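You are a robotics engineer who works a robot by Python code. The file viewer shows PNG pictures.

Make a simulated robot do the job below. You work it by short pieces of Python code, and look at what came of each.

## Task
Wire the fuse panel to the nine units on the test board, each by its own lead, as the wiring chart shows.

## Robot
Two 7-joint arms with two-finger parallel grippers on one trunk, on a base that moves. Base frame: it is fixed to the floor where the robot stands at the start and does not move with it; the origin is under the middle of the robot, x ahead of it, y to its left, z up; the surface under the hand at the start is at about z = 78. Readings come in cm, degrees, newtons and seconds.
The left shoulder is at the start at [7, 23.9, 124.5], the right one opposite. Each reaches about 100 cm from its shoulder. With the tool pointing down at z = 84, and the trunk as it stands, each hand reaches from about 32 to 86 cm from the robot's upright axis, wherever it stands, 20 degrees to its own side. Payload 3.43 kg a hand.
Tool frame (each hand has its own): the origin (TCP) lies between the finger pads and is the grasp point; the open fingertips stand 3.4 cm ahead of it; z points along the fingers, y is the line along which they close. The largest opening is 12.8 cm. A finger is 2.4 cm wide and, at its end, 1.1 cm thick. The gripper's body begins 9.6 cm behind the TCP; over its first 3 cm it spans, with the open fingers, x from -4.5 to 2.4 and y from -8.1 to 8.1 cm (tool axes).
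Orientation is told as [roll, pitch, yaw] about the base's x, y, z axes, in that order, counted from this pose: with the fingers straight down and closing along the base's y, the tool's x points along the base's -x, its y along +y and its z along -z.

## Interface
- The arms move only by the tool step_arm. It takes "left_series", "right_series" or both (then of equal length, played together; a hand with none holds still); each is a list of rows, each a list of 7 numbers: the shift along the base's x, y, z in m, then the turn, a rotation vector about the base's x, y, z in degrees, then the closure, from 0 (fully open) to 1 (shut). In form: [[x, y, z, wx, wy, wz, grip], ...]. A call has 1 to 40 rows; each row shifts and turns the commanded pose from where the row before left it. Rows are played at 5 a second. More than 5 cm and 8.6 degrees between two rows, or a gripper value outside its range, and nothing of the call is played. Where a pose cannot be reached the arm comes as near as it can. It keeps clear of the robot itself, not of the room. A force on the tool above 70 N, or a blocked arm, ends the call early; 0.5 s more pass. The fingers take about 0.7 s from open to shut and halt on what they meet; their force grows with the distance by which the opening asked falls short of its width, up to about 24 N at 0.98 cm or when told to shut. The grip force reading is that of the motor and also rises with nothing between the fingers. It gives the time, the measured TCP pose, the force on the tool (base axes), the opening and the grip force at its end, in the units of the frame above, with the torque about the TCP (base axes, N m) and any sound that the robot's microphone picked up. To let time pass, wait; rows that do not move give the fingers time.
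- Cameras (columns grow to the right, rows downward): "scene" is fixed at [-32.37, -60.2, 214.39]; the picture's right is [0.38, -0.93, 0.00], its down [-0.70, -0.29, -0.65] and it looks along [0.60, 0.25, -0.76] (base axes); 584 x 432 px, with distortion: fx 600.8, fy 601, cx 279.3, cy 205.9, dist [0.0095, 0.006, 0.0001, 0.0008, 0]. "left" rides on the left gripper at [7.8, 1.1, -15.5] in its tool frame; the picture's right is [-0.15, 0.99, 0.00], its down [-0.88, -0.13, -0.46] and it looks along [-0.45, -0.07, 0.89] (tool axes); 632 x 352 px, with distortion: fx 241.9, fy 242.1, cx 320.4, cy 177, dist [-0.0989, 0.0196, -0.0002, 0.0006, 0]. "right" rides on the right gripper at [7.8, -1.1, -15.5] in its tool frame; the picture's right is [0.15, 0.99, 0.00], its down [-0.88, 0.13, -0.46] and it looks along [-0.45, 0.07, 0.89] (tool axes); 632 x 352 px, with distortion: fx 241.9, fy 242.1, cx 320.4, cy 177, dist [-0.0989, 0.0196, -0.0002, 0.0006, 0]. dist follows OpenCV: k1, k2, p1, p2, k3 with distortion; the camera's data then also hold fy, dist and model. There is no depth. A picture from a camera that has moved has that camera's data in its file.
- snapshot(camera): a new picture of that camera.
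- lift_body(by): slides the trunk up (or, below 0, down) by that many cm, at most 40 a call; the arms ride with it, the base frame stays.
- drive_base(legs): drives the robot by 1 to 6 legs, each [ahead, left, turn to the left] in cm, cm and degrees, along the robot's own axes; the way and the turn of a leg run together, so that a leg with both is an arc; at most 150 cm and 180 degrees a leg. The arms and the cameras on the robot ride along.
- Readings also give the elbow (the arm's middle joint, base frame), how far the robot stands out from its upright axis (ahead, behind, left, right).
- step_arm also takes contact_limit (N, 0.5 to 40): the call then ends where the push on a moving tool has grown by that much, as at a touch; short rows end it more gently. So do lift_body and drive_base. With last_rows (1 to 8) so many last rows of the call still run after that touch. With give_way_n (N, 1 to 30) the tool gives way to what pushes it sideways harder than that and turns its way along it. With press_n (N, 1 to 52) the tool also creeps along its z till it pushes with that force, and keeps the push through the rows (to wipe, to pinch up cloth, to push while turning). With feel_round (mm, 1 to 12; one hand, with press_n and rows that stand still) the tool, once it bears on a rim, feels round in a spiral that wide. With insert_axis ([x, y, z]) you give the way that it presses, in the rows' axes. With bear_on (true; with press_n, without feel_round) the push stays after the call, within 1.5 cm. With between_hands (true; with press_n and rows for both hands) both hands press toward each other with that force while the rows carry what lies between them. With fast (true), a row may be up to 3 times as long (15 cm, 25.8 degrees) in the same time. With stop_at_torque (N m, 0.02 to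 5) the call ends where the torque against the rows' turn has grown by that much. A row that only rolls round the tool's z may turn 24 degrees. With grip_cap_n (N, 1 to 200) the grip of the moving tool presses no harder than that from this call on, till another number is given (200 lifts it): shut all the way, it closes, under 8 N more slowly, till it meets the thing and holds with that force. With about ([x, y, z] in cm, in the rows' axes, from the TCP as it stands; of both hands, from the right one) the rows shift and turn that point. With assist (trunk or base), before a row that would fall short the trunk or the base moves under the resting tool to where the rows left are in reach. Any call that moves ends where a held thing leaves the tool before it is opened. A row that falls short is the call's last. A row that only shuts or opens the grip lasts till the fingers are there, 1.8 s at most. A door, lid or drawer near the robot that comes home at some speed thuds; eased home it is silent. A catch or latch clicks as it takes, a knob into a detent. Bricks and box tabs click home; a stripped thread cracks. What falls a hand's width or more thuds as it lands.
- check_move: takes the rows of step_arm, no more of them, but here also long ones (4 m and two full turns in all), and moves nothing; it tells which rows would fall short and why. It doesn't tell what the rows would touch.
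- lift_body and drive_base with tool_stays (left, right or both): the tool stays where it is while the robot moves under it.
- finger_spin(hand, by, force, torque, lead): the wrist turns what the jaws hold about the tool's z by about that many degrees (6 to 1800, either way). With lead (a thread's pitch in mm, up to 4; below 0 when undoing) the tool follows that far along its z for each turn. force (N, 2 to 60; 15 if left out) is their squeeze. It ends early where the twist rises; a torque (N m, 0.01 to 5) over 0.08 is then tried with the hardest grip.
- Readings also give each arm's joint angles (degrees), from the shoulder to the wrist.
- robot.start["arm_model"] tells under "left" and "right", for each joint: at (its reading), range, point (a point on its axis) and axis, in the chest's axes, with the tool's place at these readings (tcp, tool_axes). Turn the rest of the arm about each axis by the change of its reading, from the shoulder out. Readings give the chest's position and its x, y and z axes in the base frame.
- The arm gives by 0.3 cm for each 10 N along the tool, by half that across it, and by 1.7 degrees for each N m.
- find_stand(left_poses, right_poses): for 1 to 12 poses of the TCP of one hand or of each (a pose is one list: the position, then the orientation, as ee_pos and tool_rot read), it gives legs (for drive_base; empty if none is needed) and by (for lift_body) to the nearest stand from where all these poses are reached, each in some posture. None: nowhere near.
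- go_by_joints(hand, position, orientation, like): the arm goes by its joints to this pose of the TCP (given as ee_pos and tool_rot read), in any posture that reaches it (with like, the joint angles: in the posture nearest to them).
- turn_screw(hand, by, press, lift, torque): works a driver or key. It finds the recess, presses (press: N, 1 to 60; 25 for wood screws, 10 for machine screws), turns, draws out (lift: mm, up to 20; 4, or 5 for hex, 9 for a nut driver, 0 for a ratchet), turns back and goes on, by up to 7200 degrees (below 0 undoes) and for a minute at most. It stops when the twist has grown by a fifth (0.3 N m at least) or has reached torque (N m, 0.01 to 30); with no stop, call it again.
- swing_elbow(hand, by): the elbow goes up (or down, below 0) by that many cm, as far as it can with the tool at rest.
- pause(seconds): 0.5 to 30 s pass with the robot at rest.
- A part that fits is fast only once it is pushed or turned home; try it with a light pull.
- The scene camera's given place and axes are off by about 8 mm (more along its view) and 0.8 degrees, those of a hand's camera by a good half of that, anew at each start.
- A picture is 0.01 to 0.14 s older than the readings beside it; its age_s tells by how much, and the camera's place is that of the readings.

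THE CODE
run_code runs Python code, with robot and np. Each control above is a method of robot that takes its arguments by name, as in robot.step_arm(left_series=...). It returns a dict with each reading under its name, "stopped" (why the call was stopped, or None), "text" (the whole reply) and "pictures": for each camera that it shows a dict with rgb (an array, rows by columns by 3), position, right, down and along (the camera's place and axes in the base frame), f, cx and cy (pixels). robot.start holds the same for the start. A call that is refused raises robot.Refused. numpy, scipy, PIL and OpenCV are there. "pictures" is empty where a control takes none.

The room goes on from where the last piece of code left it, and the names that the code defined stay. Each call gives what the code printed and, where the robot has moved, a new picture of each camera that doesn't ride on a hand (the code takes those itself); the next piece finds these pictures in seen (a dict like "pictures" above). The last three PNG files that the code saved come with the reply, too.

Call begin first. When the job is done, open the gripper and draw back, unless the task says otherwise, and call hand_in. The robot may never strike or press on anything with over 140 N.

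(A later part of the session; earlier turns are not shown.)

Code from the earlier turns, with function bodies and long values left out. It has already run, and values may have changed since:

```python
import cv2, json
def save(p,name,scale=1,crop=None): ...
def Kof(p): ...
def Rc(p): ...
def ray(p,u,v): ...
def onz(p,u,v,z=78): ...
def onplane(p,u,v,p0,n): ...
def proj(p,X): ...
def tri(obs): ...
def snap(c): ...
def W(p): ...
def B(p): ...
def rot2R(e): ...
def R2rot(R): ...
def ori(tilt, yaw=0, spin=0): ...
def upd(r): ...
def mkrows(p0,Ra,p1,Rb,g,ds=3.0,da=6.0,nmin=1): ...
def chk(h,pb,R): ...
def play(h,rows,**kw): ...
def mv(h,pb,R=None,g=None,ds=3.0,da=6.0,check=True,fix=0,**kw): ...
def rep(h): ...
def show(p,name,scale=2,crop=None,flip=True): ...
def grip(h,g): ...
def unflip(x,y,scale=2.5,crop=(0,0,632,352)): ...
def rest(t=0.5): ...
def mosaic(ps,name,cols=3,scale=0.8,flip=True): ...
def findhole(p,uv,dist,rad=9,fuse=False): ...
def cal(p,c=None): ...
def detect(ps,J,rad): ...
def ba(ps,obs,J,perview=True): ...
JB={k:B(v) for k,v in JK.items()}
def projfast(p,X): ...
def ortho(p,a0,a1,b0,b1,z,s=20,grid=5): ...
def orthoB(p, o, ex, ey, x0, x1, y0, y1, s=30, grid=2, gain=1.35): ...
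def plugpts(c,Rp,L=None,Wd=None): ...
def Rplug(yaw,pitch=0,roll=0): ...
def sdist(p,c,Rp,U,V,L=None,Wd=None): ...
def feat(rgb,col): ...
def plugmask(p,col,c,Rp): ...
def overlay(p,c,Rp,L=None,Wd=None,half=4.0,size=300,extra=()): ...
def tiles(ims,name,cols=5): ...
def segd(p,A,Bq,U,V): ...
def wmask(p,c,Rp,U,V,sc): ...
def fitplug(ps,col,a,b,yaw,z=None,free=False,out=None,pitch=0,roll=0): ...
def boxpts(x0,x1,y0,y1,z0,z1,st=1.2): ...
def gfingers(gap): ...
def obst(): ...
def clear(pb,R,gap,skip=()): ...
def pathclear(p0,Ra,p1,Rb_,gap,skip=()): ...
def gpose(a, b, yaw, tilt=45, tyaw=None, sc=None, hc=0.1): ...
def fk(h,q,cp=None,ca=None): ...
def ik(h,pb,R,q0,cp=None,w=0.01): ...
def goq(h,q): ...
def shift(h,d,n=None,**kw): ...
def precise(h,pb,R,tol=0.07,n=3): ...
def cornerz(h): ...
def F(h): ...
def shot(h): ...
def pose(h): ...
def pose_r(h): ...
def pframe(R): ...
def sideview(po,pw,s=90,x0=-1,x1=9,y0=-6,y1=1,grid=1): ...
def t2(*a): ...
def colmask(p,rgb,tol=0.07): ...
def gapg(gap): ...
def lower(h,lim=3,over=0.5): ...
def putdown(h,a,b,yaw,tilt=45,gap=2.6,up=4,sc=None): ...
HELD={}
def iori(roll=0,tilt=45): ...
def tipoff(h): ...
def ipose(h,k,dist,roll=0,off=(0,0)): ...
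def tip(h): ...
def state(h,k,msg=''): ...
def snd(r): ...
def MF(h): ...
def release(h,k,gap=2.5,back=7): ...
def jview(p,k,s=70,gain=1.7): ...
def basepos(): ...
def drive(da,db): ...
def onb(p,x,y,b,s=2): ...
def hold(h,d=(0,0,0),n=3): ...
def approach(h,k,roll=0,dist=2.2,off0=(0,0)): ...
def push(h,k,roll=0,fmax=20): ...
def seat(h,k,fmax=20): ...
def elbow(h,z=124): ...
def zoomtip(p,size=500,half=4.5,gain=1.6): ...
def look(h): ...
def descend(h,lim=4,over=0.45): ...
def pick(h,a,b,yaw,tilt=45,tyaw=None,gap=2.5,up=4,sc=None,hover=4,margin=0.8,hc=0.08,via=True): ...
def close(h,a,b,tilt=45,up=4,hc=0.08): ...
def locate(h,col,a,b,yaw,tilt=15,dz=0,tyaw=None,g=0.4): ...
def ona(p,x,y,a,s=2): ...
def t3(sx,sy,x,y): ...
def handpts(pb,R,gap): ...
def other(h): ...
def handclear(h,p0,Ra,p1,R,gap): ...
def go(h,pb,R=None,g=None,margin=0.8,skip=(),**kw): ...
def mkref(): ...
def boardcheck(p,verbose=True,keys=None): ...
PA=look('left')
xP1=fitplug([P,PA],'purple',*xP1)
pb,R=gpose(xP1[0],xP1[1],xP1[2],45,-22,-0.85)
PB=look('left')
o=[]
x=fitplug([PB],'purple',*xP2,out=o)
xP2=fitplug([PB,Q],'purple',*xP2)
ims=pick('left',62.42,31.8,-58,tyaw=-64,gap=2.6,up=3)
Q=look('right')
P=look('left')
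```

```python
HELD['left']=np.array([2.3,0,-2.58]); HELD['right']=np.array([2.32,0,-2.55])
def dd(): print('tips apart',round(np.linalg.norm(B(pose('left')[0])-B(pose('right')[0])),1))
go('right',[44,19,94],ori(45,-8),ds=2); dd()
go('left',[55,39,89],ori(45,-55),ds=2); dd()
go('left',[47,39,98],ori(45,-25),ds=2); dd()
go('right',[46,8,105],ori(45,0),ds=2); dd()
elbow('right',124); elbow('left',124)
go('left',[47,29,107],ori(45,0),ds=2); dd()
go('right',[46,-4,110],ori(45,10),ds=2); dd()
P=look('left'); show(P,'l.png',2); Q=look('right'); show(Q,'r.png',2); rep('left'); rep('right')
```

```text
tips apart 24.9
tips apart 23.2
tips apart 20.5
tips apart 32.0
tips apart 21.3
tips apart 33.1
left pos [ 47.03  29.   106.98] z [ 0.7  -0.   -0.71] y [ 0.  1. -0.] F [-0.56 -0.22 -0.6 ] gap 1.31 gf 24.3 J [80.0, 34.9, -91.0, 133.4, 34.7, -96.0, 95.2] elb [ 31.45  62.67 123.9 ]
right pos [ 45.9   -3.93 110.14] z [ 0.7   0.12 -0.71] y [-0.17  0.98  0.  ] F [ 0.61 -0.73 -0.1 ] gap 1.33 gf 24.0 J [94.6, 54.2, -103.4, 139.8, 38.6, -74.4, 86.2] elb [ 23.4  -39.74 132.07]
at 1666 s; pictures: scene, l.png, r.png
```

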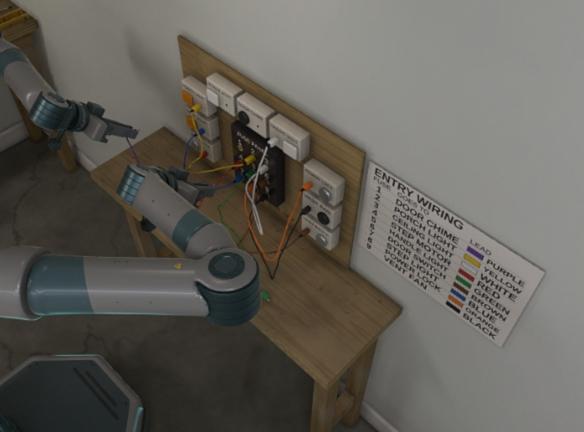

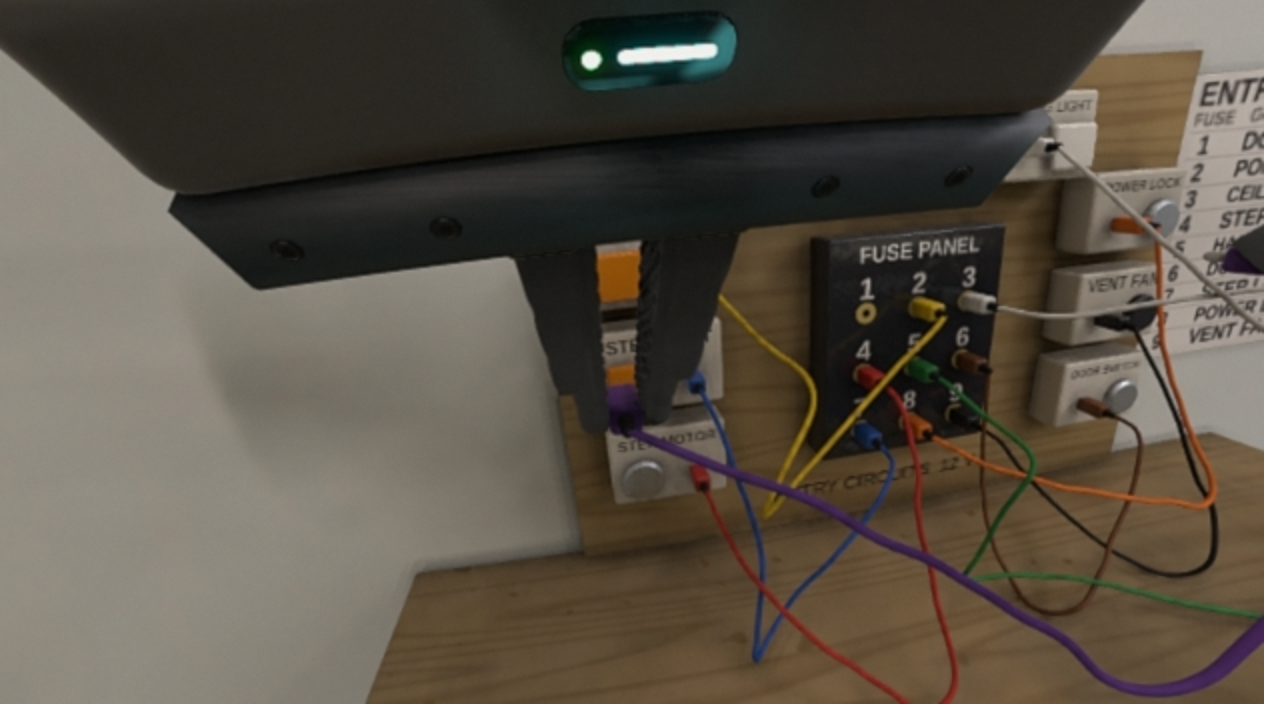

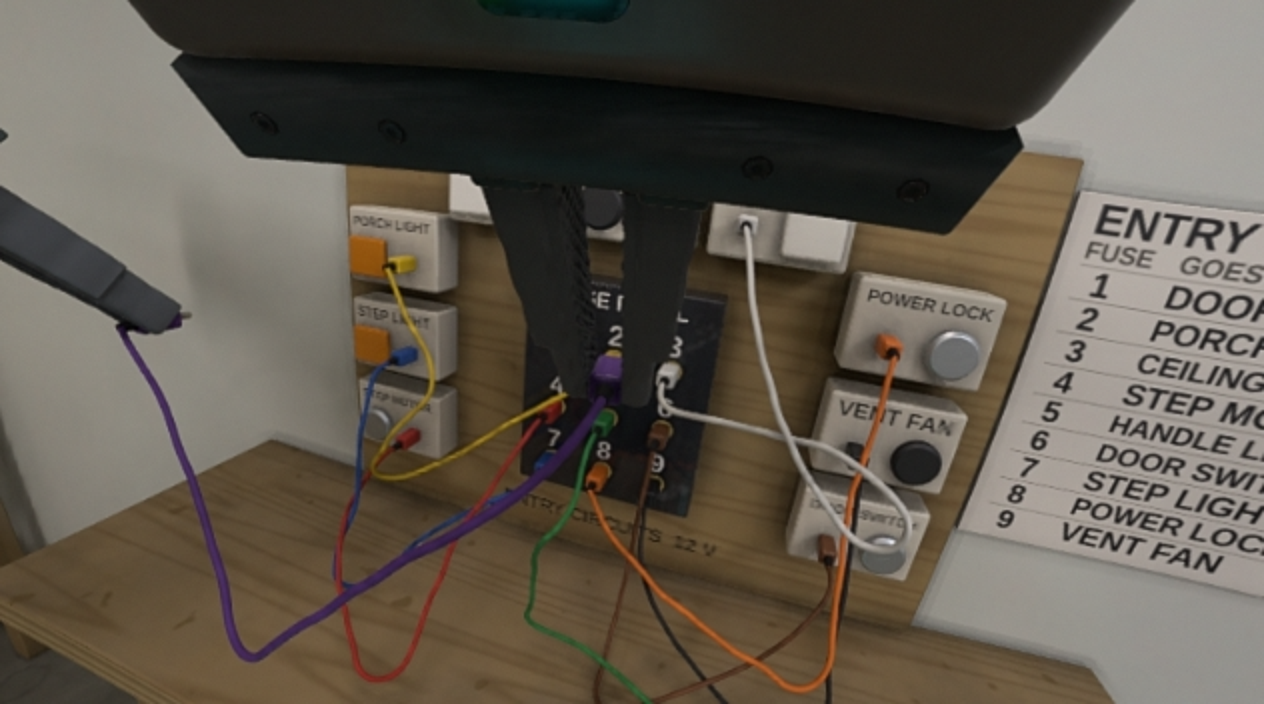

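```python
go('left',[48,19,107],ori(45,0),ds=2); dd()
go('right',[48,-14,112],ori(42,18),ds=2); dd()
go('left',[54,7,105.5],ori(45,0),ds=2); dd()
off,P=approach('left','1'); dd(); rep('left'); rep('right')
show(P,'l.png',2); Q=look('right'); show(Q,'r.png',2)
```

```text
tips apart 23.4
tips apart 33.6
tips apart 22.6
offsets 1(-0.02,0.05) 6(0.00,0.05) 9(0.05,0.10) motor(0.00,0.05) lock(0.05,0.05) fan(0.05,0.10) 3(0.05,0.05)
offset [0.   0.05] tip [-2.22  0.04 -0.16]
tips apart 25.5
left pos [ 60.64   6.58 103.96] z [ 0.7  -0.01 -0.71] y [ 0.01  1.   -0.  ] F [-0.   -0.54  0.1 ] gap 1.31 gf 24.5 J [78.9, 3.2, -90.4, 88.5, 34.2, -84.9, 87.2] elb [ 37.35  40.18 122.33]
right pos [ 48.   -14.08 111.93] z [ 0.64  0.21 -0.74] y [-0.31  0.95  0.  ] F [ 0.04 -0.09  0.  ] gap 1.33 gf 24.0 J [100.1, 70.4, -104.0, 130.9, 56.1, -55.5, 54.5] elb [ 13.16 -46.33 132.93]
at 1677 s; pictures: scene, l.png, r.png
```

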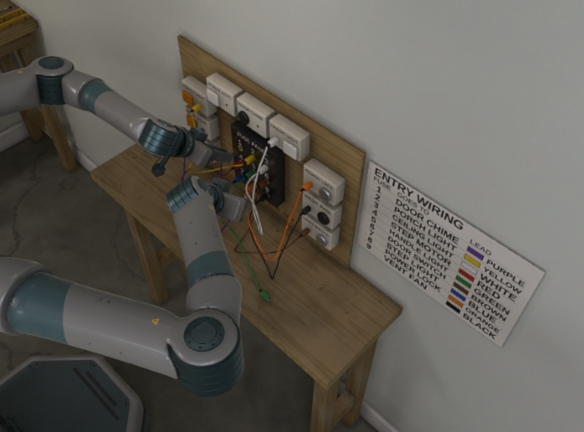

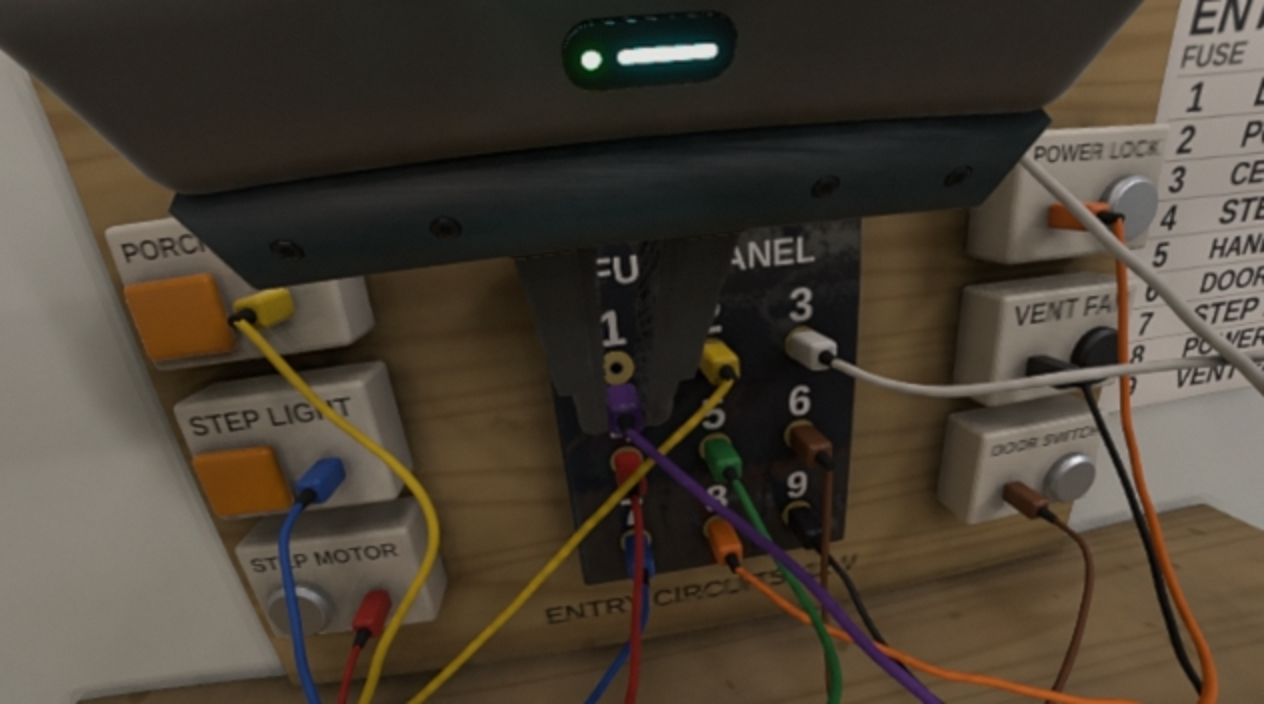

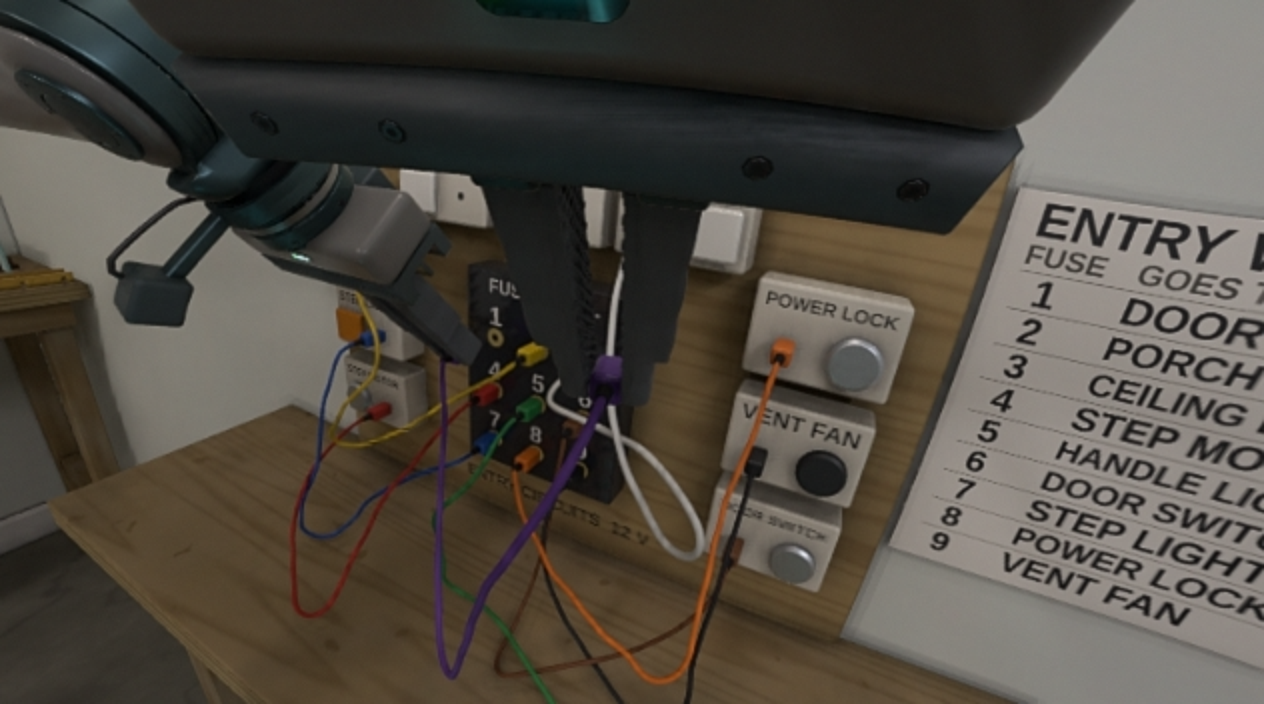

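```python
ok=push('left','1'); print(ok)
Q=look('right'); P=look('left'); save(jview(Q,'1'),'o1.png')
if ok:
    release('left','1',gap=2.0)
P=look('left'); show(P,'l.png',2)
```

```text
before entry [-0.8   0.06  0.04] err [0.02 0.06]
entry True [0.17 0.01 0.1 ] [-0.12 -2.32 -2.3 ]
0.34:-4.3 0.29:-5.8 0.47:-9.6 0.51:-11.1 0.75:-9.7*snap 0.86:-11.1 0.82:-13.5 lat [-0.71  0.66] tip [ 0.82 -0.19  0.01]
pull 1.03:-9.1 0.83:-4.9 0.94:0.5 0.87:3.4
True
released 1 F [-0.08 -0.35  0.2 ]
at 1700 s; pictures: scene, o1.png, l.png
```

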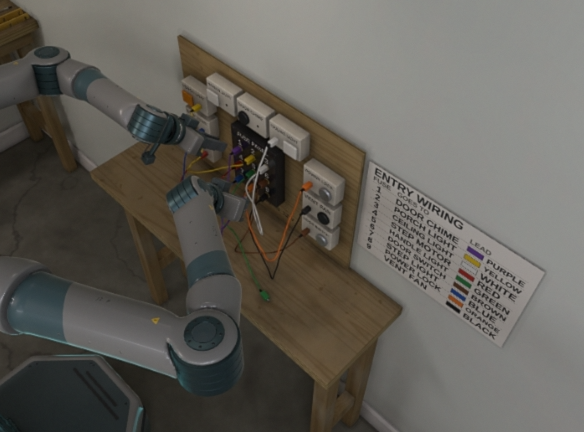

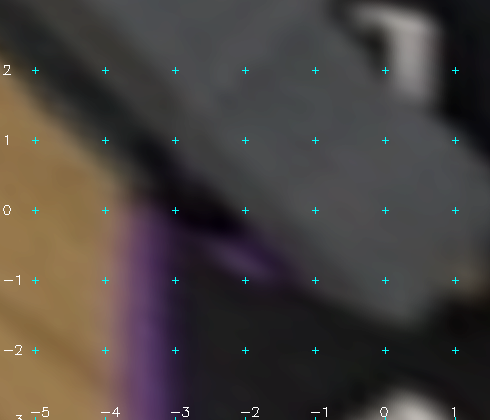

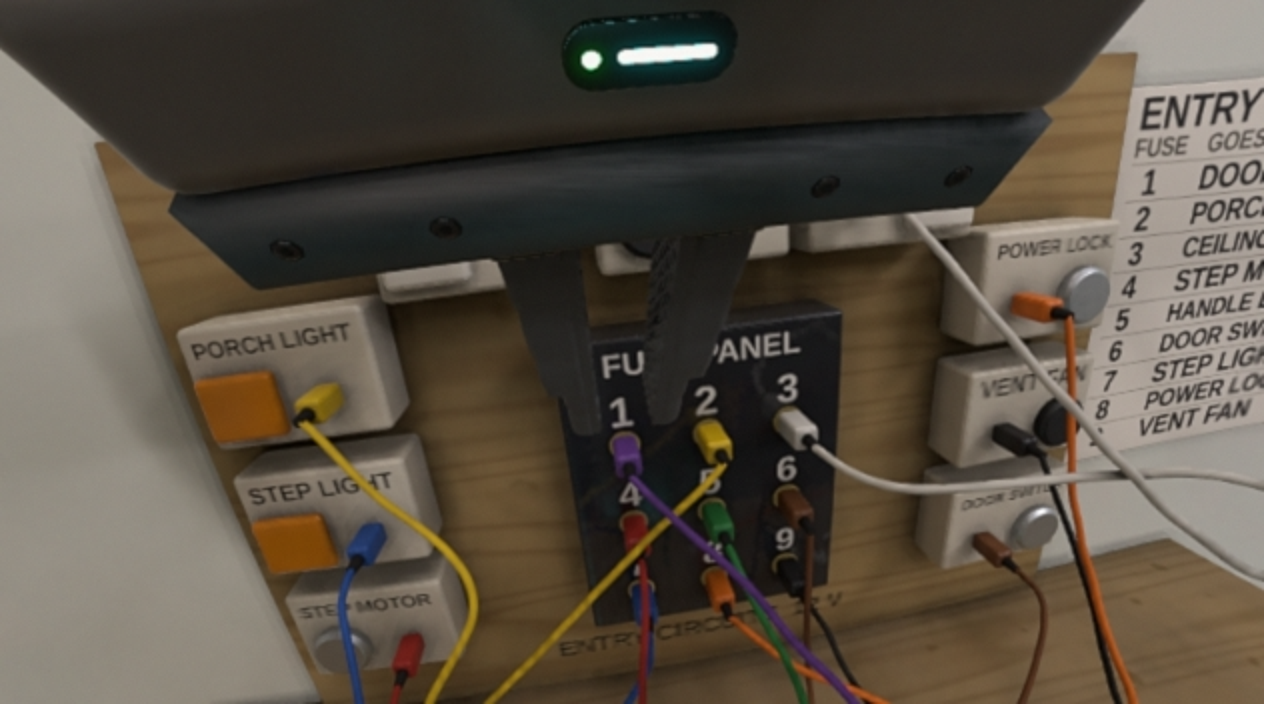

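```python
go('left',[50,14,114],ori(42,-10))
go('left',[47,27,116],ori(42,-50),g=0.4)
go('right',[50,-8,116],ori(45,5),ds=2)
go('right',[54,-0.9,117],ori(45,0),ds=2)
off,Q=approach('right','chime'); rep('right'); rep('left')
show(Q,'r.png',2); P=look('left'); show(P,'l.png',2); save(sideview(P,Q,s=90,x0=-2,x1=8,y0=-6,y1=1),'o2.png')
```

```text
offsets handle(0.02,0.09) 1(0.00,0.15) 4(0.00,0.15) lock(0.15,0.10) fan(0.15,0.15) 3(0.05,0.15) 2(0.05,0.15) porch(0.00,0.10) ceiling(0.10,0.10)
offset [0.05 0.15] tip [-2.1   0.07 -0.06]
right pos [ 60.66  -0.79 116.51] z [ 0.71 -0.   -0.7 ] y [0.01 1.   0.  ] F [ 0.58 -0.1   0.1 ] gap 1.33 gf 23.5 J [99.8, 40.0, -98.5, 113.3, 50.7, -74.7, 81.9] elb [ 30.35 -32.   135.67]
left pos [ 46.91  27.17 116.15] z [ 0.43 -0.51 -0.75] y [ 0.76  0.65 -0.  ] F [-0.26  0.11 -0.5 ] gap 7.71 gf 0.1 J [84.4, 48.1, -76.3, 126.3, 72.2, -63.0, 30.9] elb [ 25.77  70.93 127.84]
at 1711 s; pictures: scene, r.png, l.png, o2.png
```

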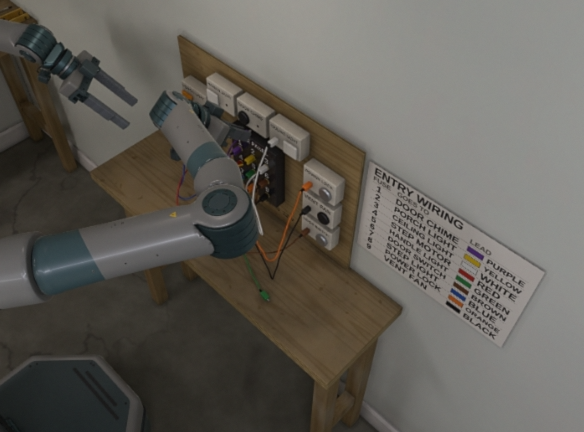

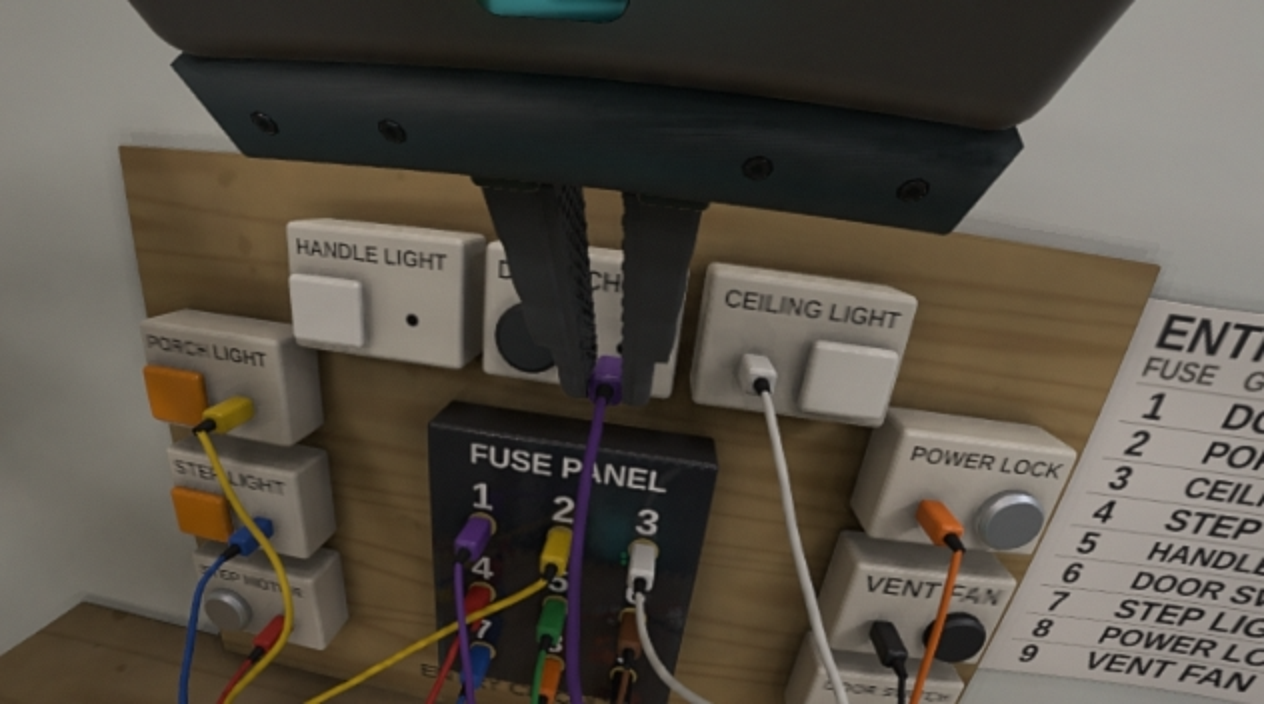

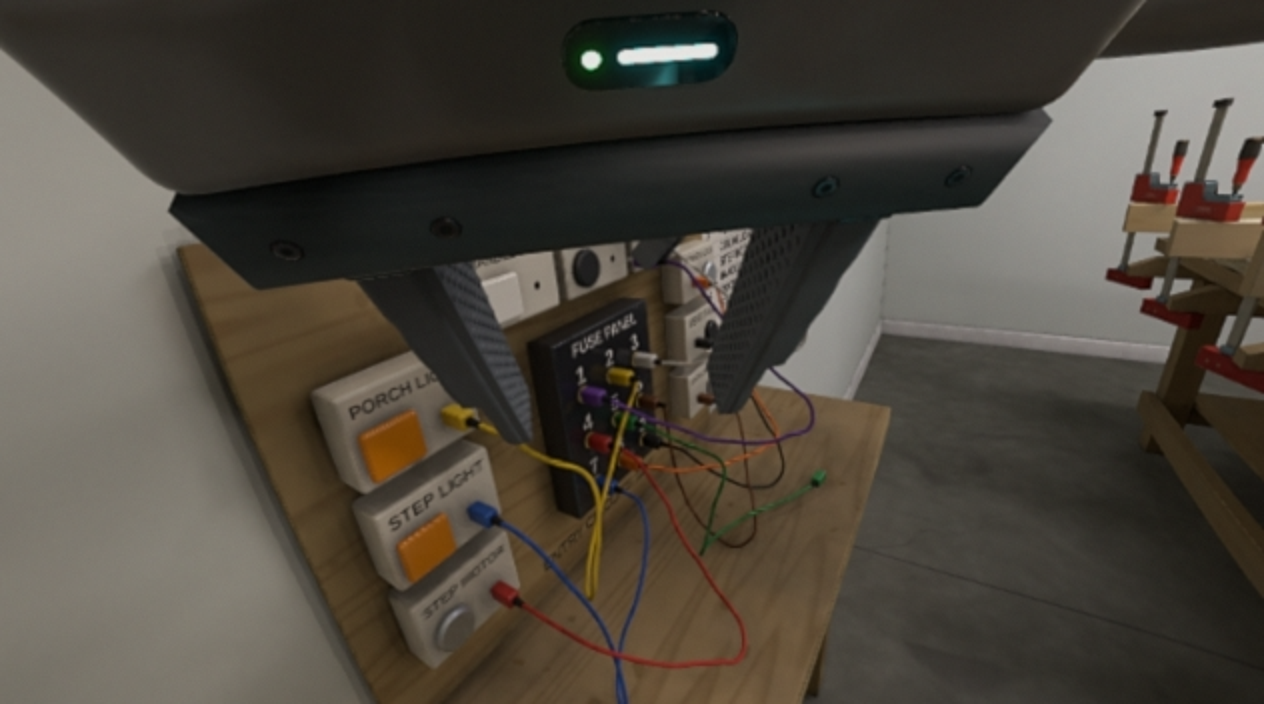

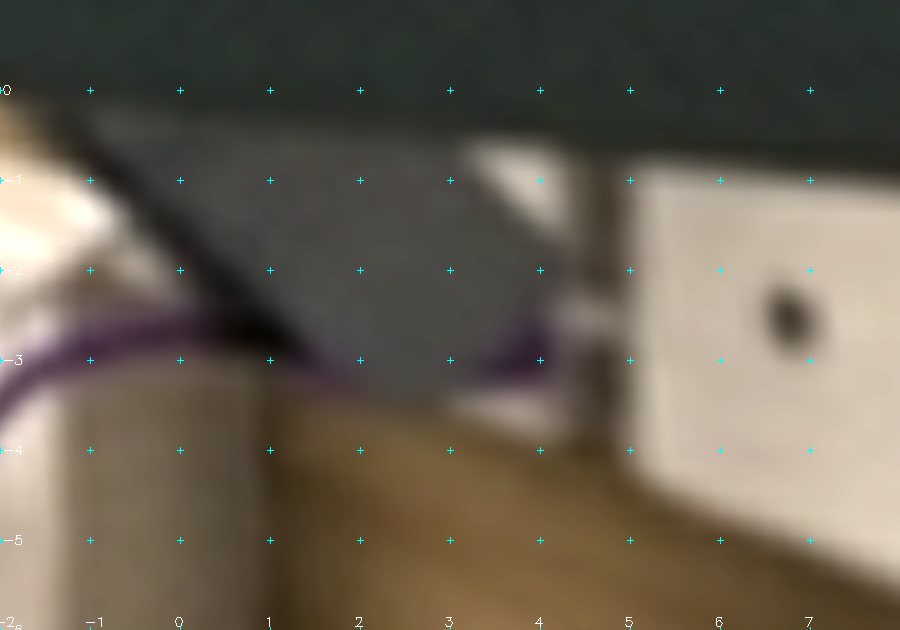

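```python
ok=push('right','chime'); print(ok)
if ok:
    release('right','chime',gap=2.0)
Q=look('right'); show(Q,'r.png',2); P=look('left'); show(P,'l.png',2)
```

```text
before entry [-1.   -0.22  0.15] err [ 0.17 -0.15]
entry True [0.01 0.15 0.05] [-0.75 -0.12 -0.25]
did not enter
False
at 1718 s; pictures: scene, r.png, l.png
```

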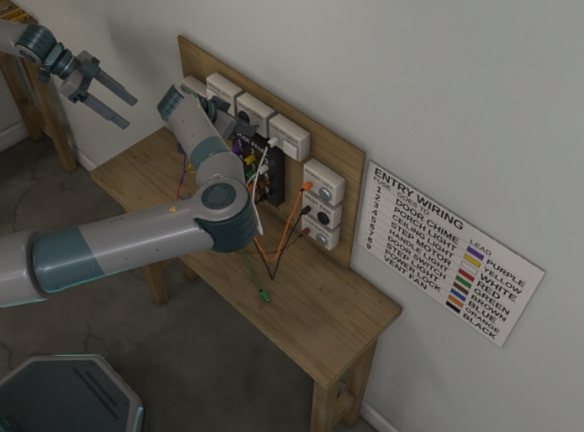

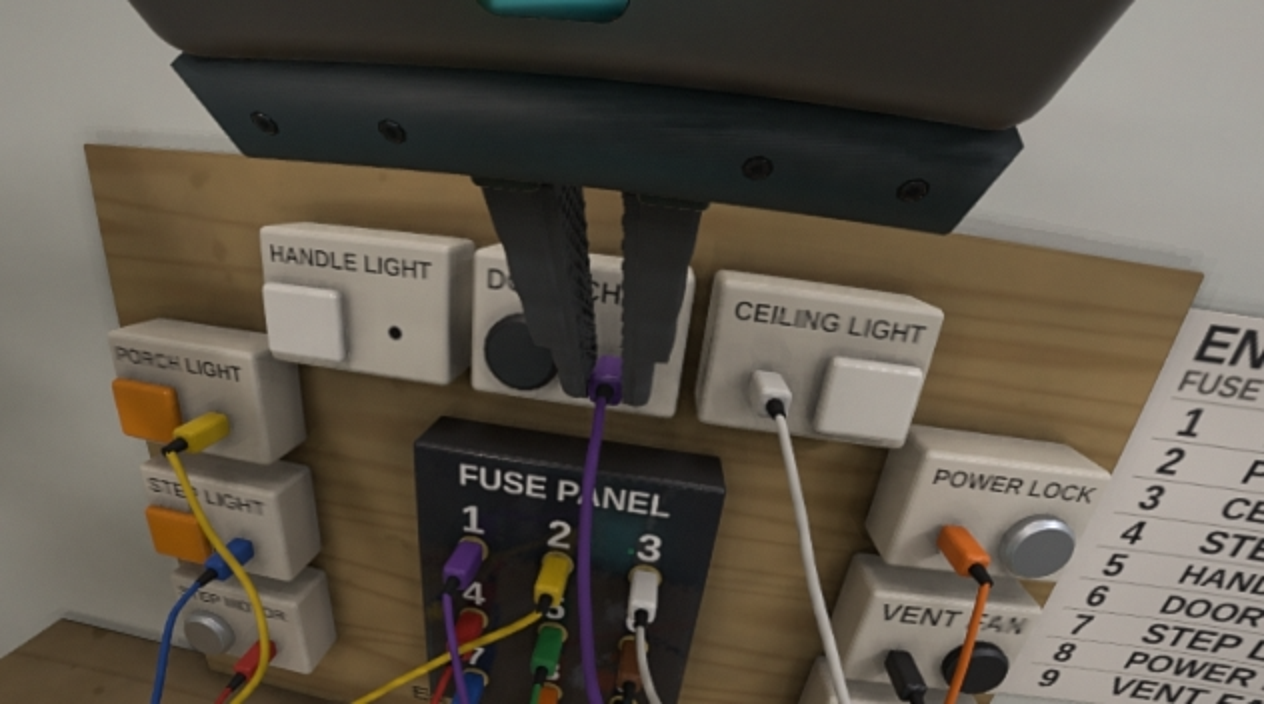

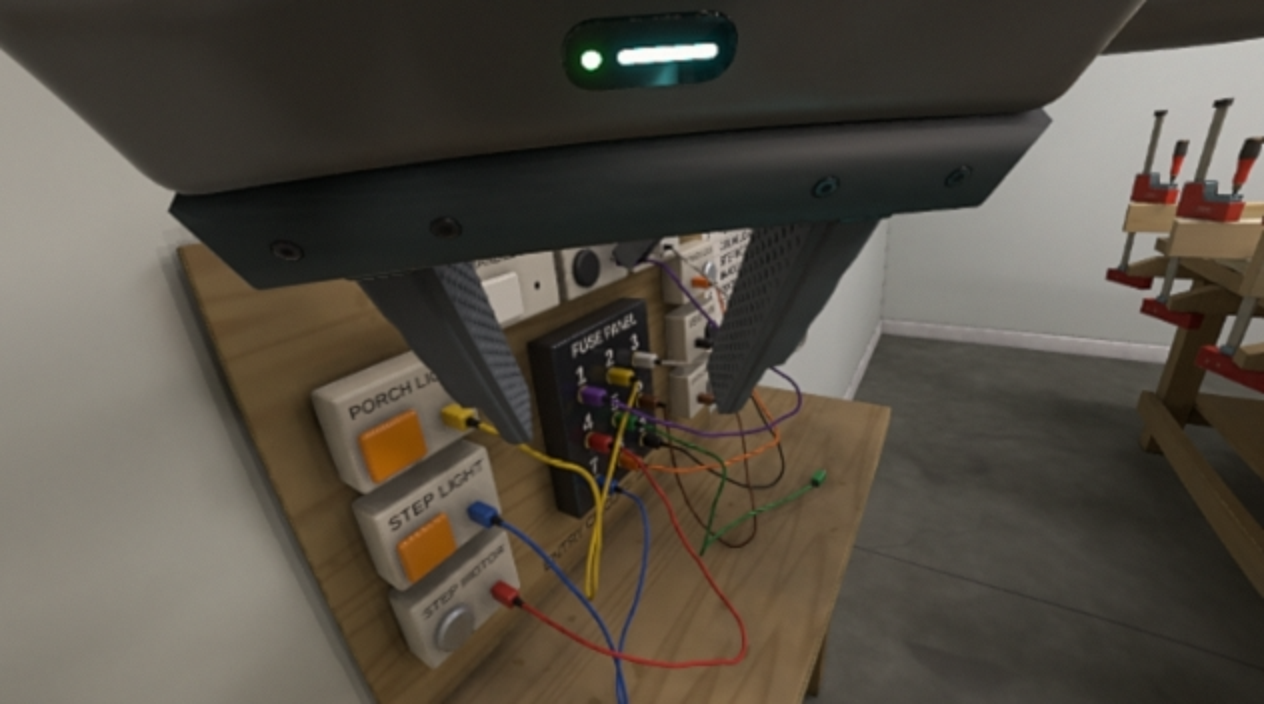

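```python
go('left',[53,24,120],ori(45,-70),g=0.4)
go('left',[58,17,119],ori(48,-78))
P=look('left'); Q=look('right'); show(P,'l.png',2); save(jview(P,'chime',s=110),'o1.png'); print(tip('right')-JB['chime'],boardcheck(Q,False)); rep('left')
```

```text
[0.04 0.01 0.02] {'handle': array([-0.13,  0.03]), '1': array([-0.15,  0.1 ]), '4': array([-0.15,  0.1 ]), 'lock': array([0. , 0.1]), 'fan': array([0. , 0.2]), '3': array([-0.1,  0.1]), '2': array([-0.15,  0.1 ]), 'porch': array([-0.15, -0.  ]), 'ceiling': array([-0.05,  0.05])}
left pos [ 58.07  16.92 118.88] z [ 0.15 -0.73 -0.67] y [0.98 0.2  0.  ] F [-0.8   0.12 -0.7 ] gap 7.71 gf 0.0 J [83.2, 30.2, -71.7, 89.8, 101.5, -59.8, -23.6] elb [ 33.54  60.06 126.88]
at 1722 s; pictures: scene, l.png, o1.png
```

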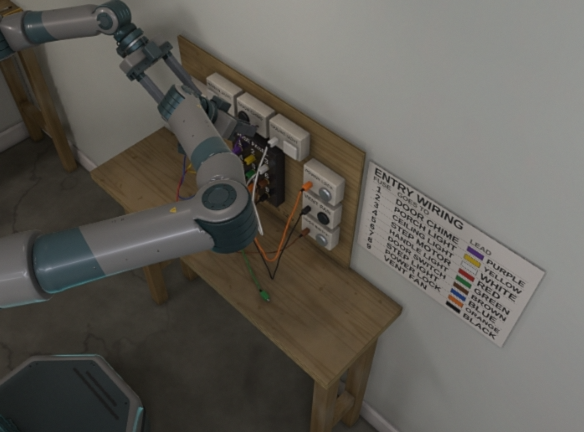

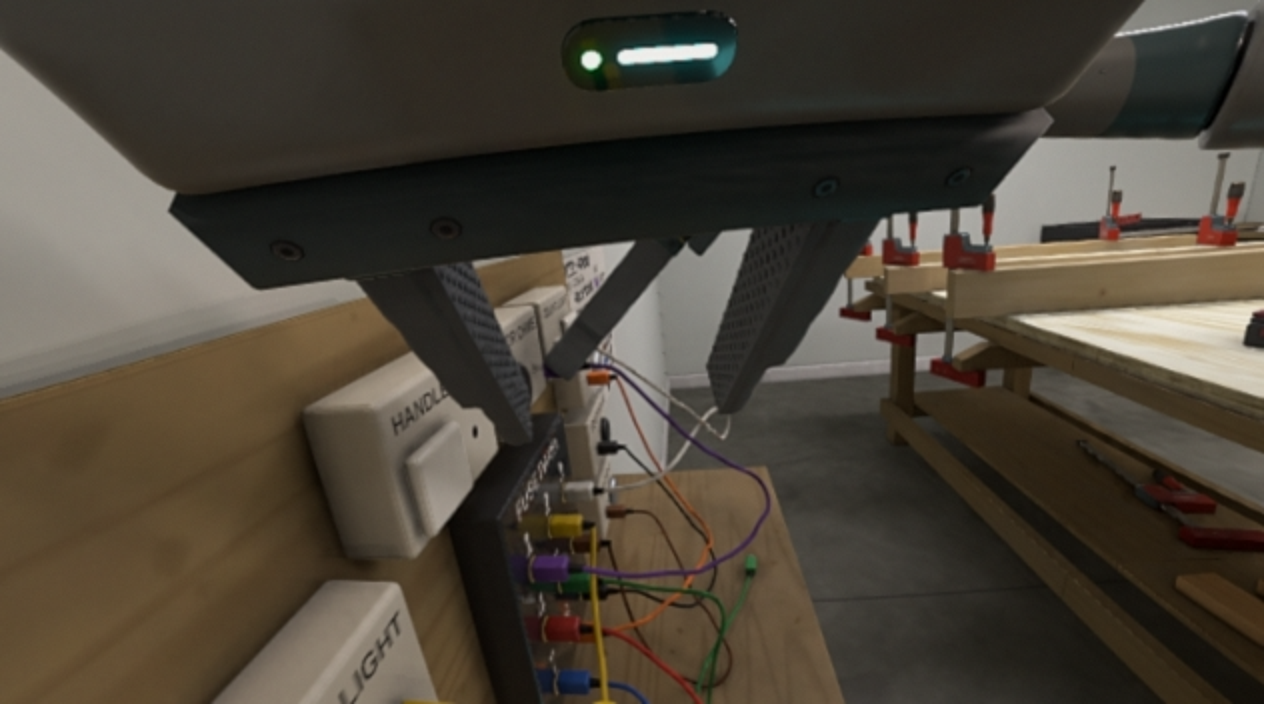

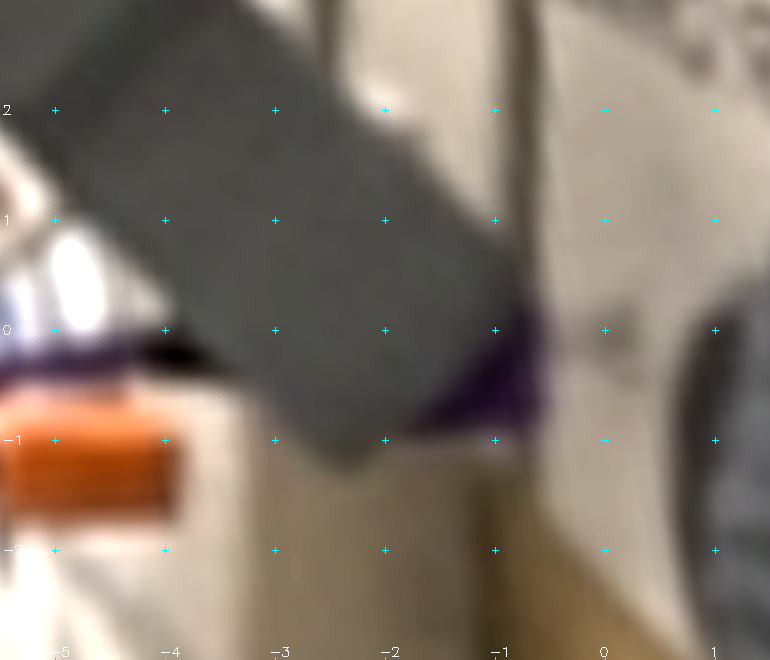

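```python
HELD['right']=HELD['right']+[0.2,0,0]
ok=seat('right','chime'); print(ok)
P=look('left'); Z=[jview(P,'chime',s=70)]
if ok:
    release('right','chime',gap=2.0)
    P=look('left'); Z.append(jview(P,'chime',s=70))
tiles(Z,'o1.png'); Q=look('right'); show(Q,'r.png',2); show(P,'l.png',2)
```

```text
0.22:-6.8 0.60:-5.8 0.58:-8.3 0.61:-10.5 0.98:-9.5*snap 1.16:-9.0 0.91:-10.2 1.08:-12.9 lat [-1.95 -1.14] tip [ 1.08 -0.13 -0.11]
pull 1.18:-9.6 1.08:-4.7 1.08:-1.3 1.08:-0.0 1.11:2.7
True
released chime F [-0.85 -0.01  0.1 ]
at 1739 s; pictures: scene, o1.png, r.png, l.png
```

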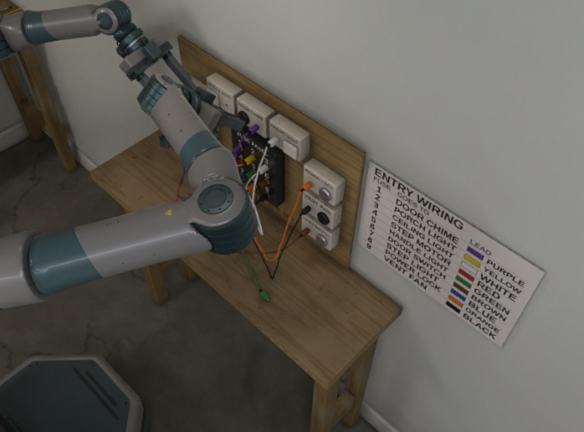

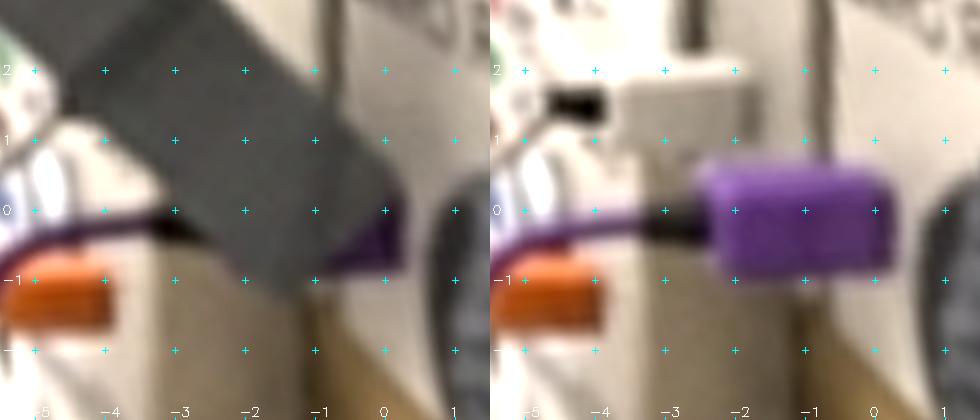

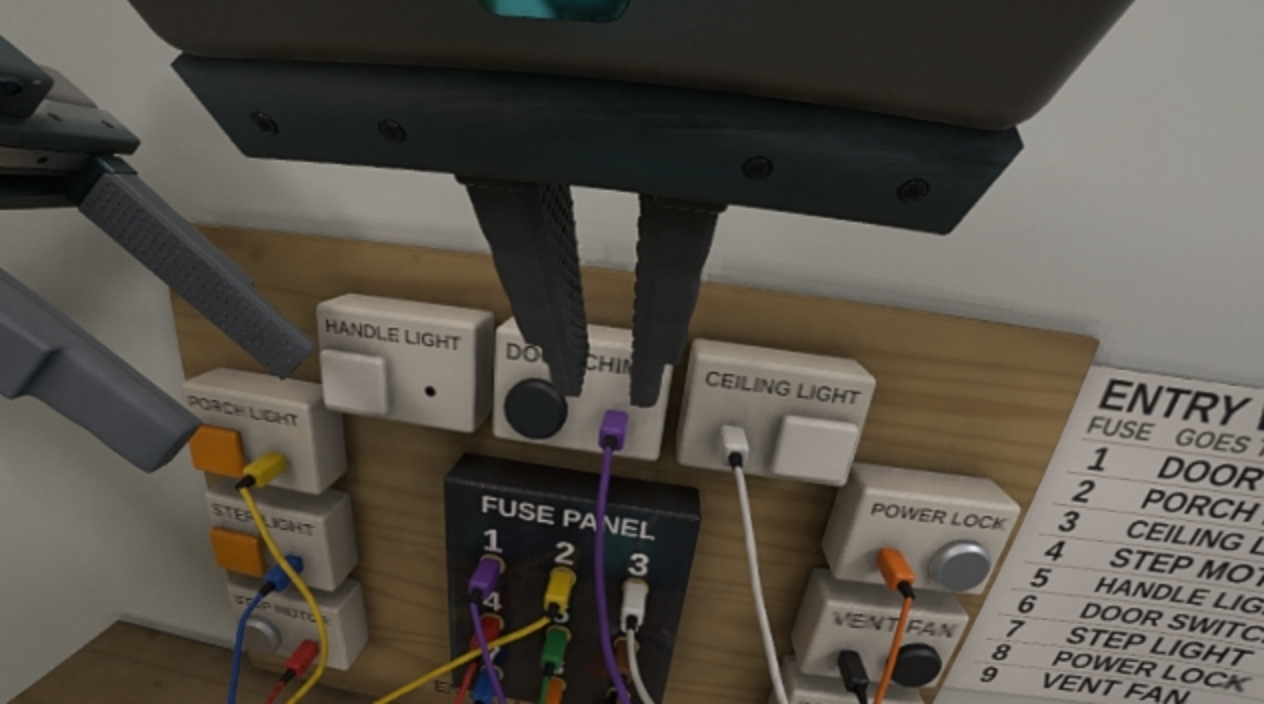

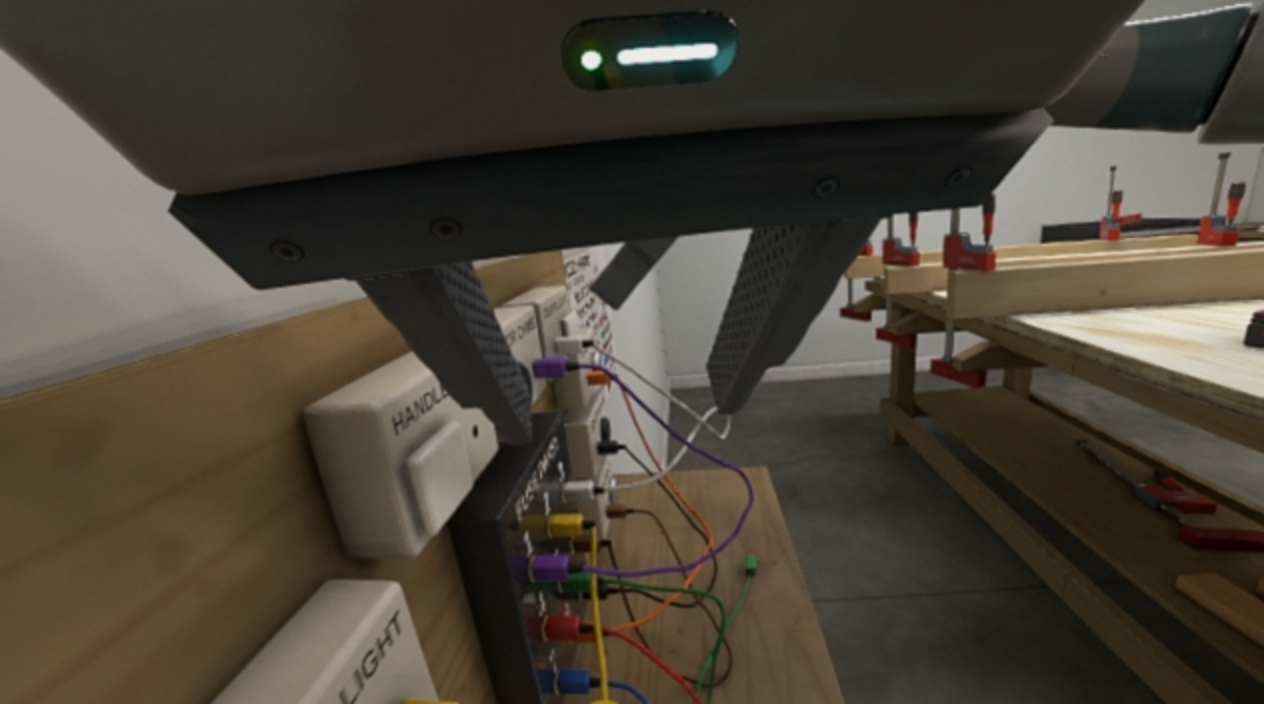

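```python
PS=P
go('left',[52,26,120],ori(45,-65))
go('left',[42,32,116],ori(35,-45),g=0.3)
go('right',[49,-3,124],ori(35,10))
go('right',[42,-8,118],ori(20,20),g=0.3)
drive(0,-16)
go('right',[42,-30,100],ori(30,35))
Q=look('right'); show(Q,'r.png',2)
go('left',[41,14,108],ori(38,-50))
P=look('left'); show(P,'l.png',2)
o=[]; xG=fitplug([Q],'green',48,-20,-100,out=o); print(xG, fitplug([P,Q],'green',*xG)); save(ortho(Q,40,66,-32,8,78.7,24),'o.png'); rep('left'); rep('right')
```

```text
drive None (array([-11.52,   1.09]), 0.6999999999999993)
[  49.16  -20.55 -102.43] [  49.15  -20.58 -100.7 ]
left pos [ 40.93  14.12 107.76] z [ 0.4  -0.47 -0.79] y [0.77 0.64 0.  ] F [-0.19 -0.61  0.3 ] gap 9.01 gf 0.1 J [74.0, 53.6, -79.4, 135.3, 61.1, -62.7, 34.1] elb [ 22.11  57.81 124.16]
right pos [ 42.04 -29.88 100.12] z [ 0.41  0.28 -0.87] y [-0.57  0.82 -0.  ] F [-0.19 -0.07  0.3 ] gap 8.99 gf 0.1 J [78.4, 72.2, -95.9, 128.4, 61.6, -52.1, 29.5] elb [ 11.98 -62.65 127.64]
at 1753 s; pictures: scene, r.png, l.png, o.png
```

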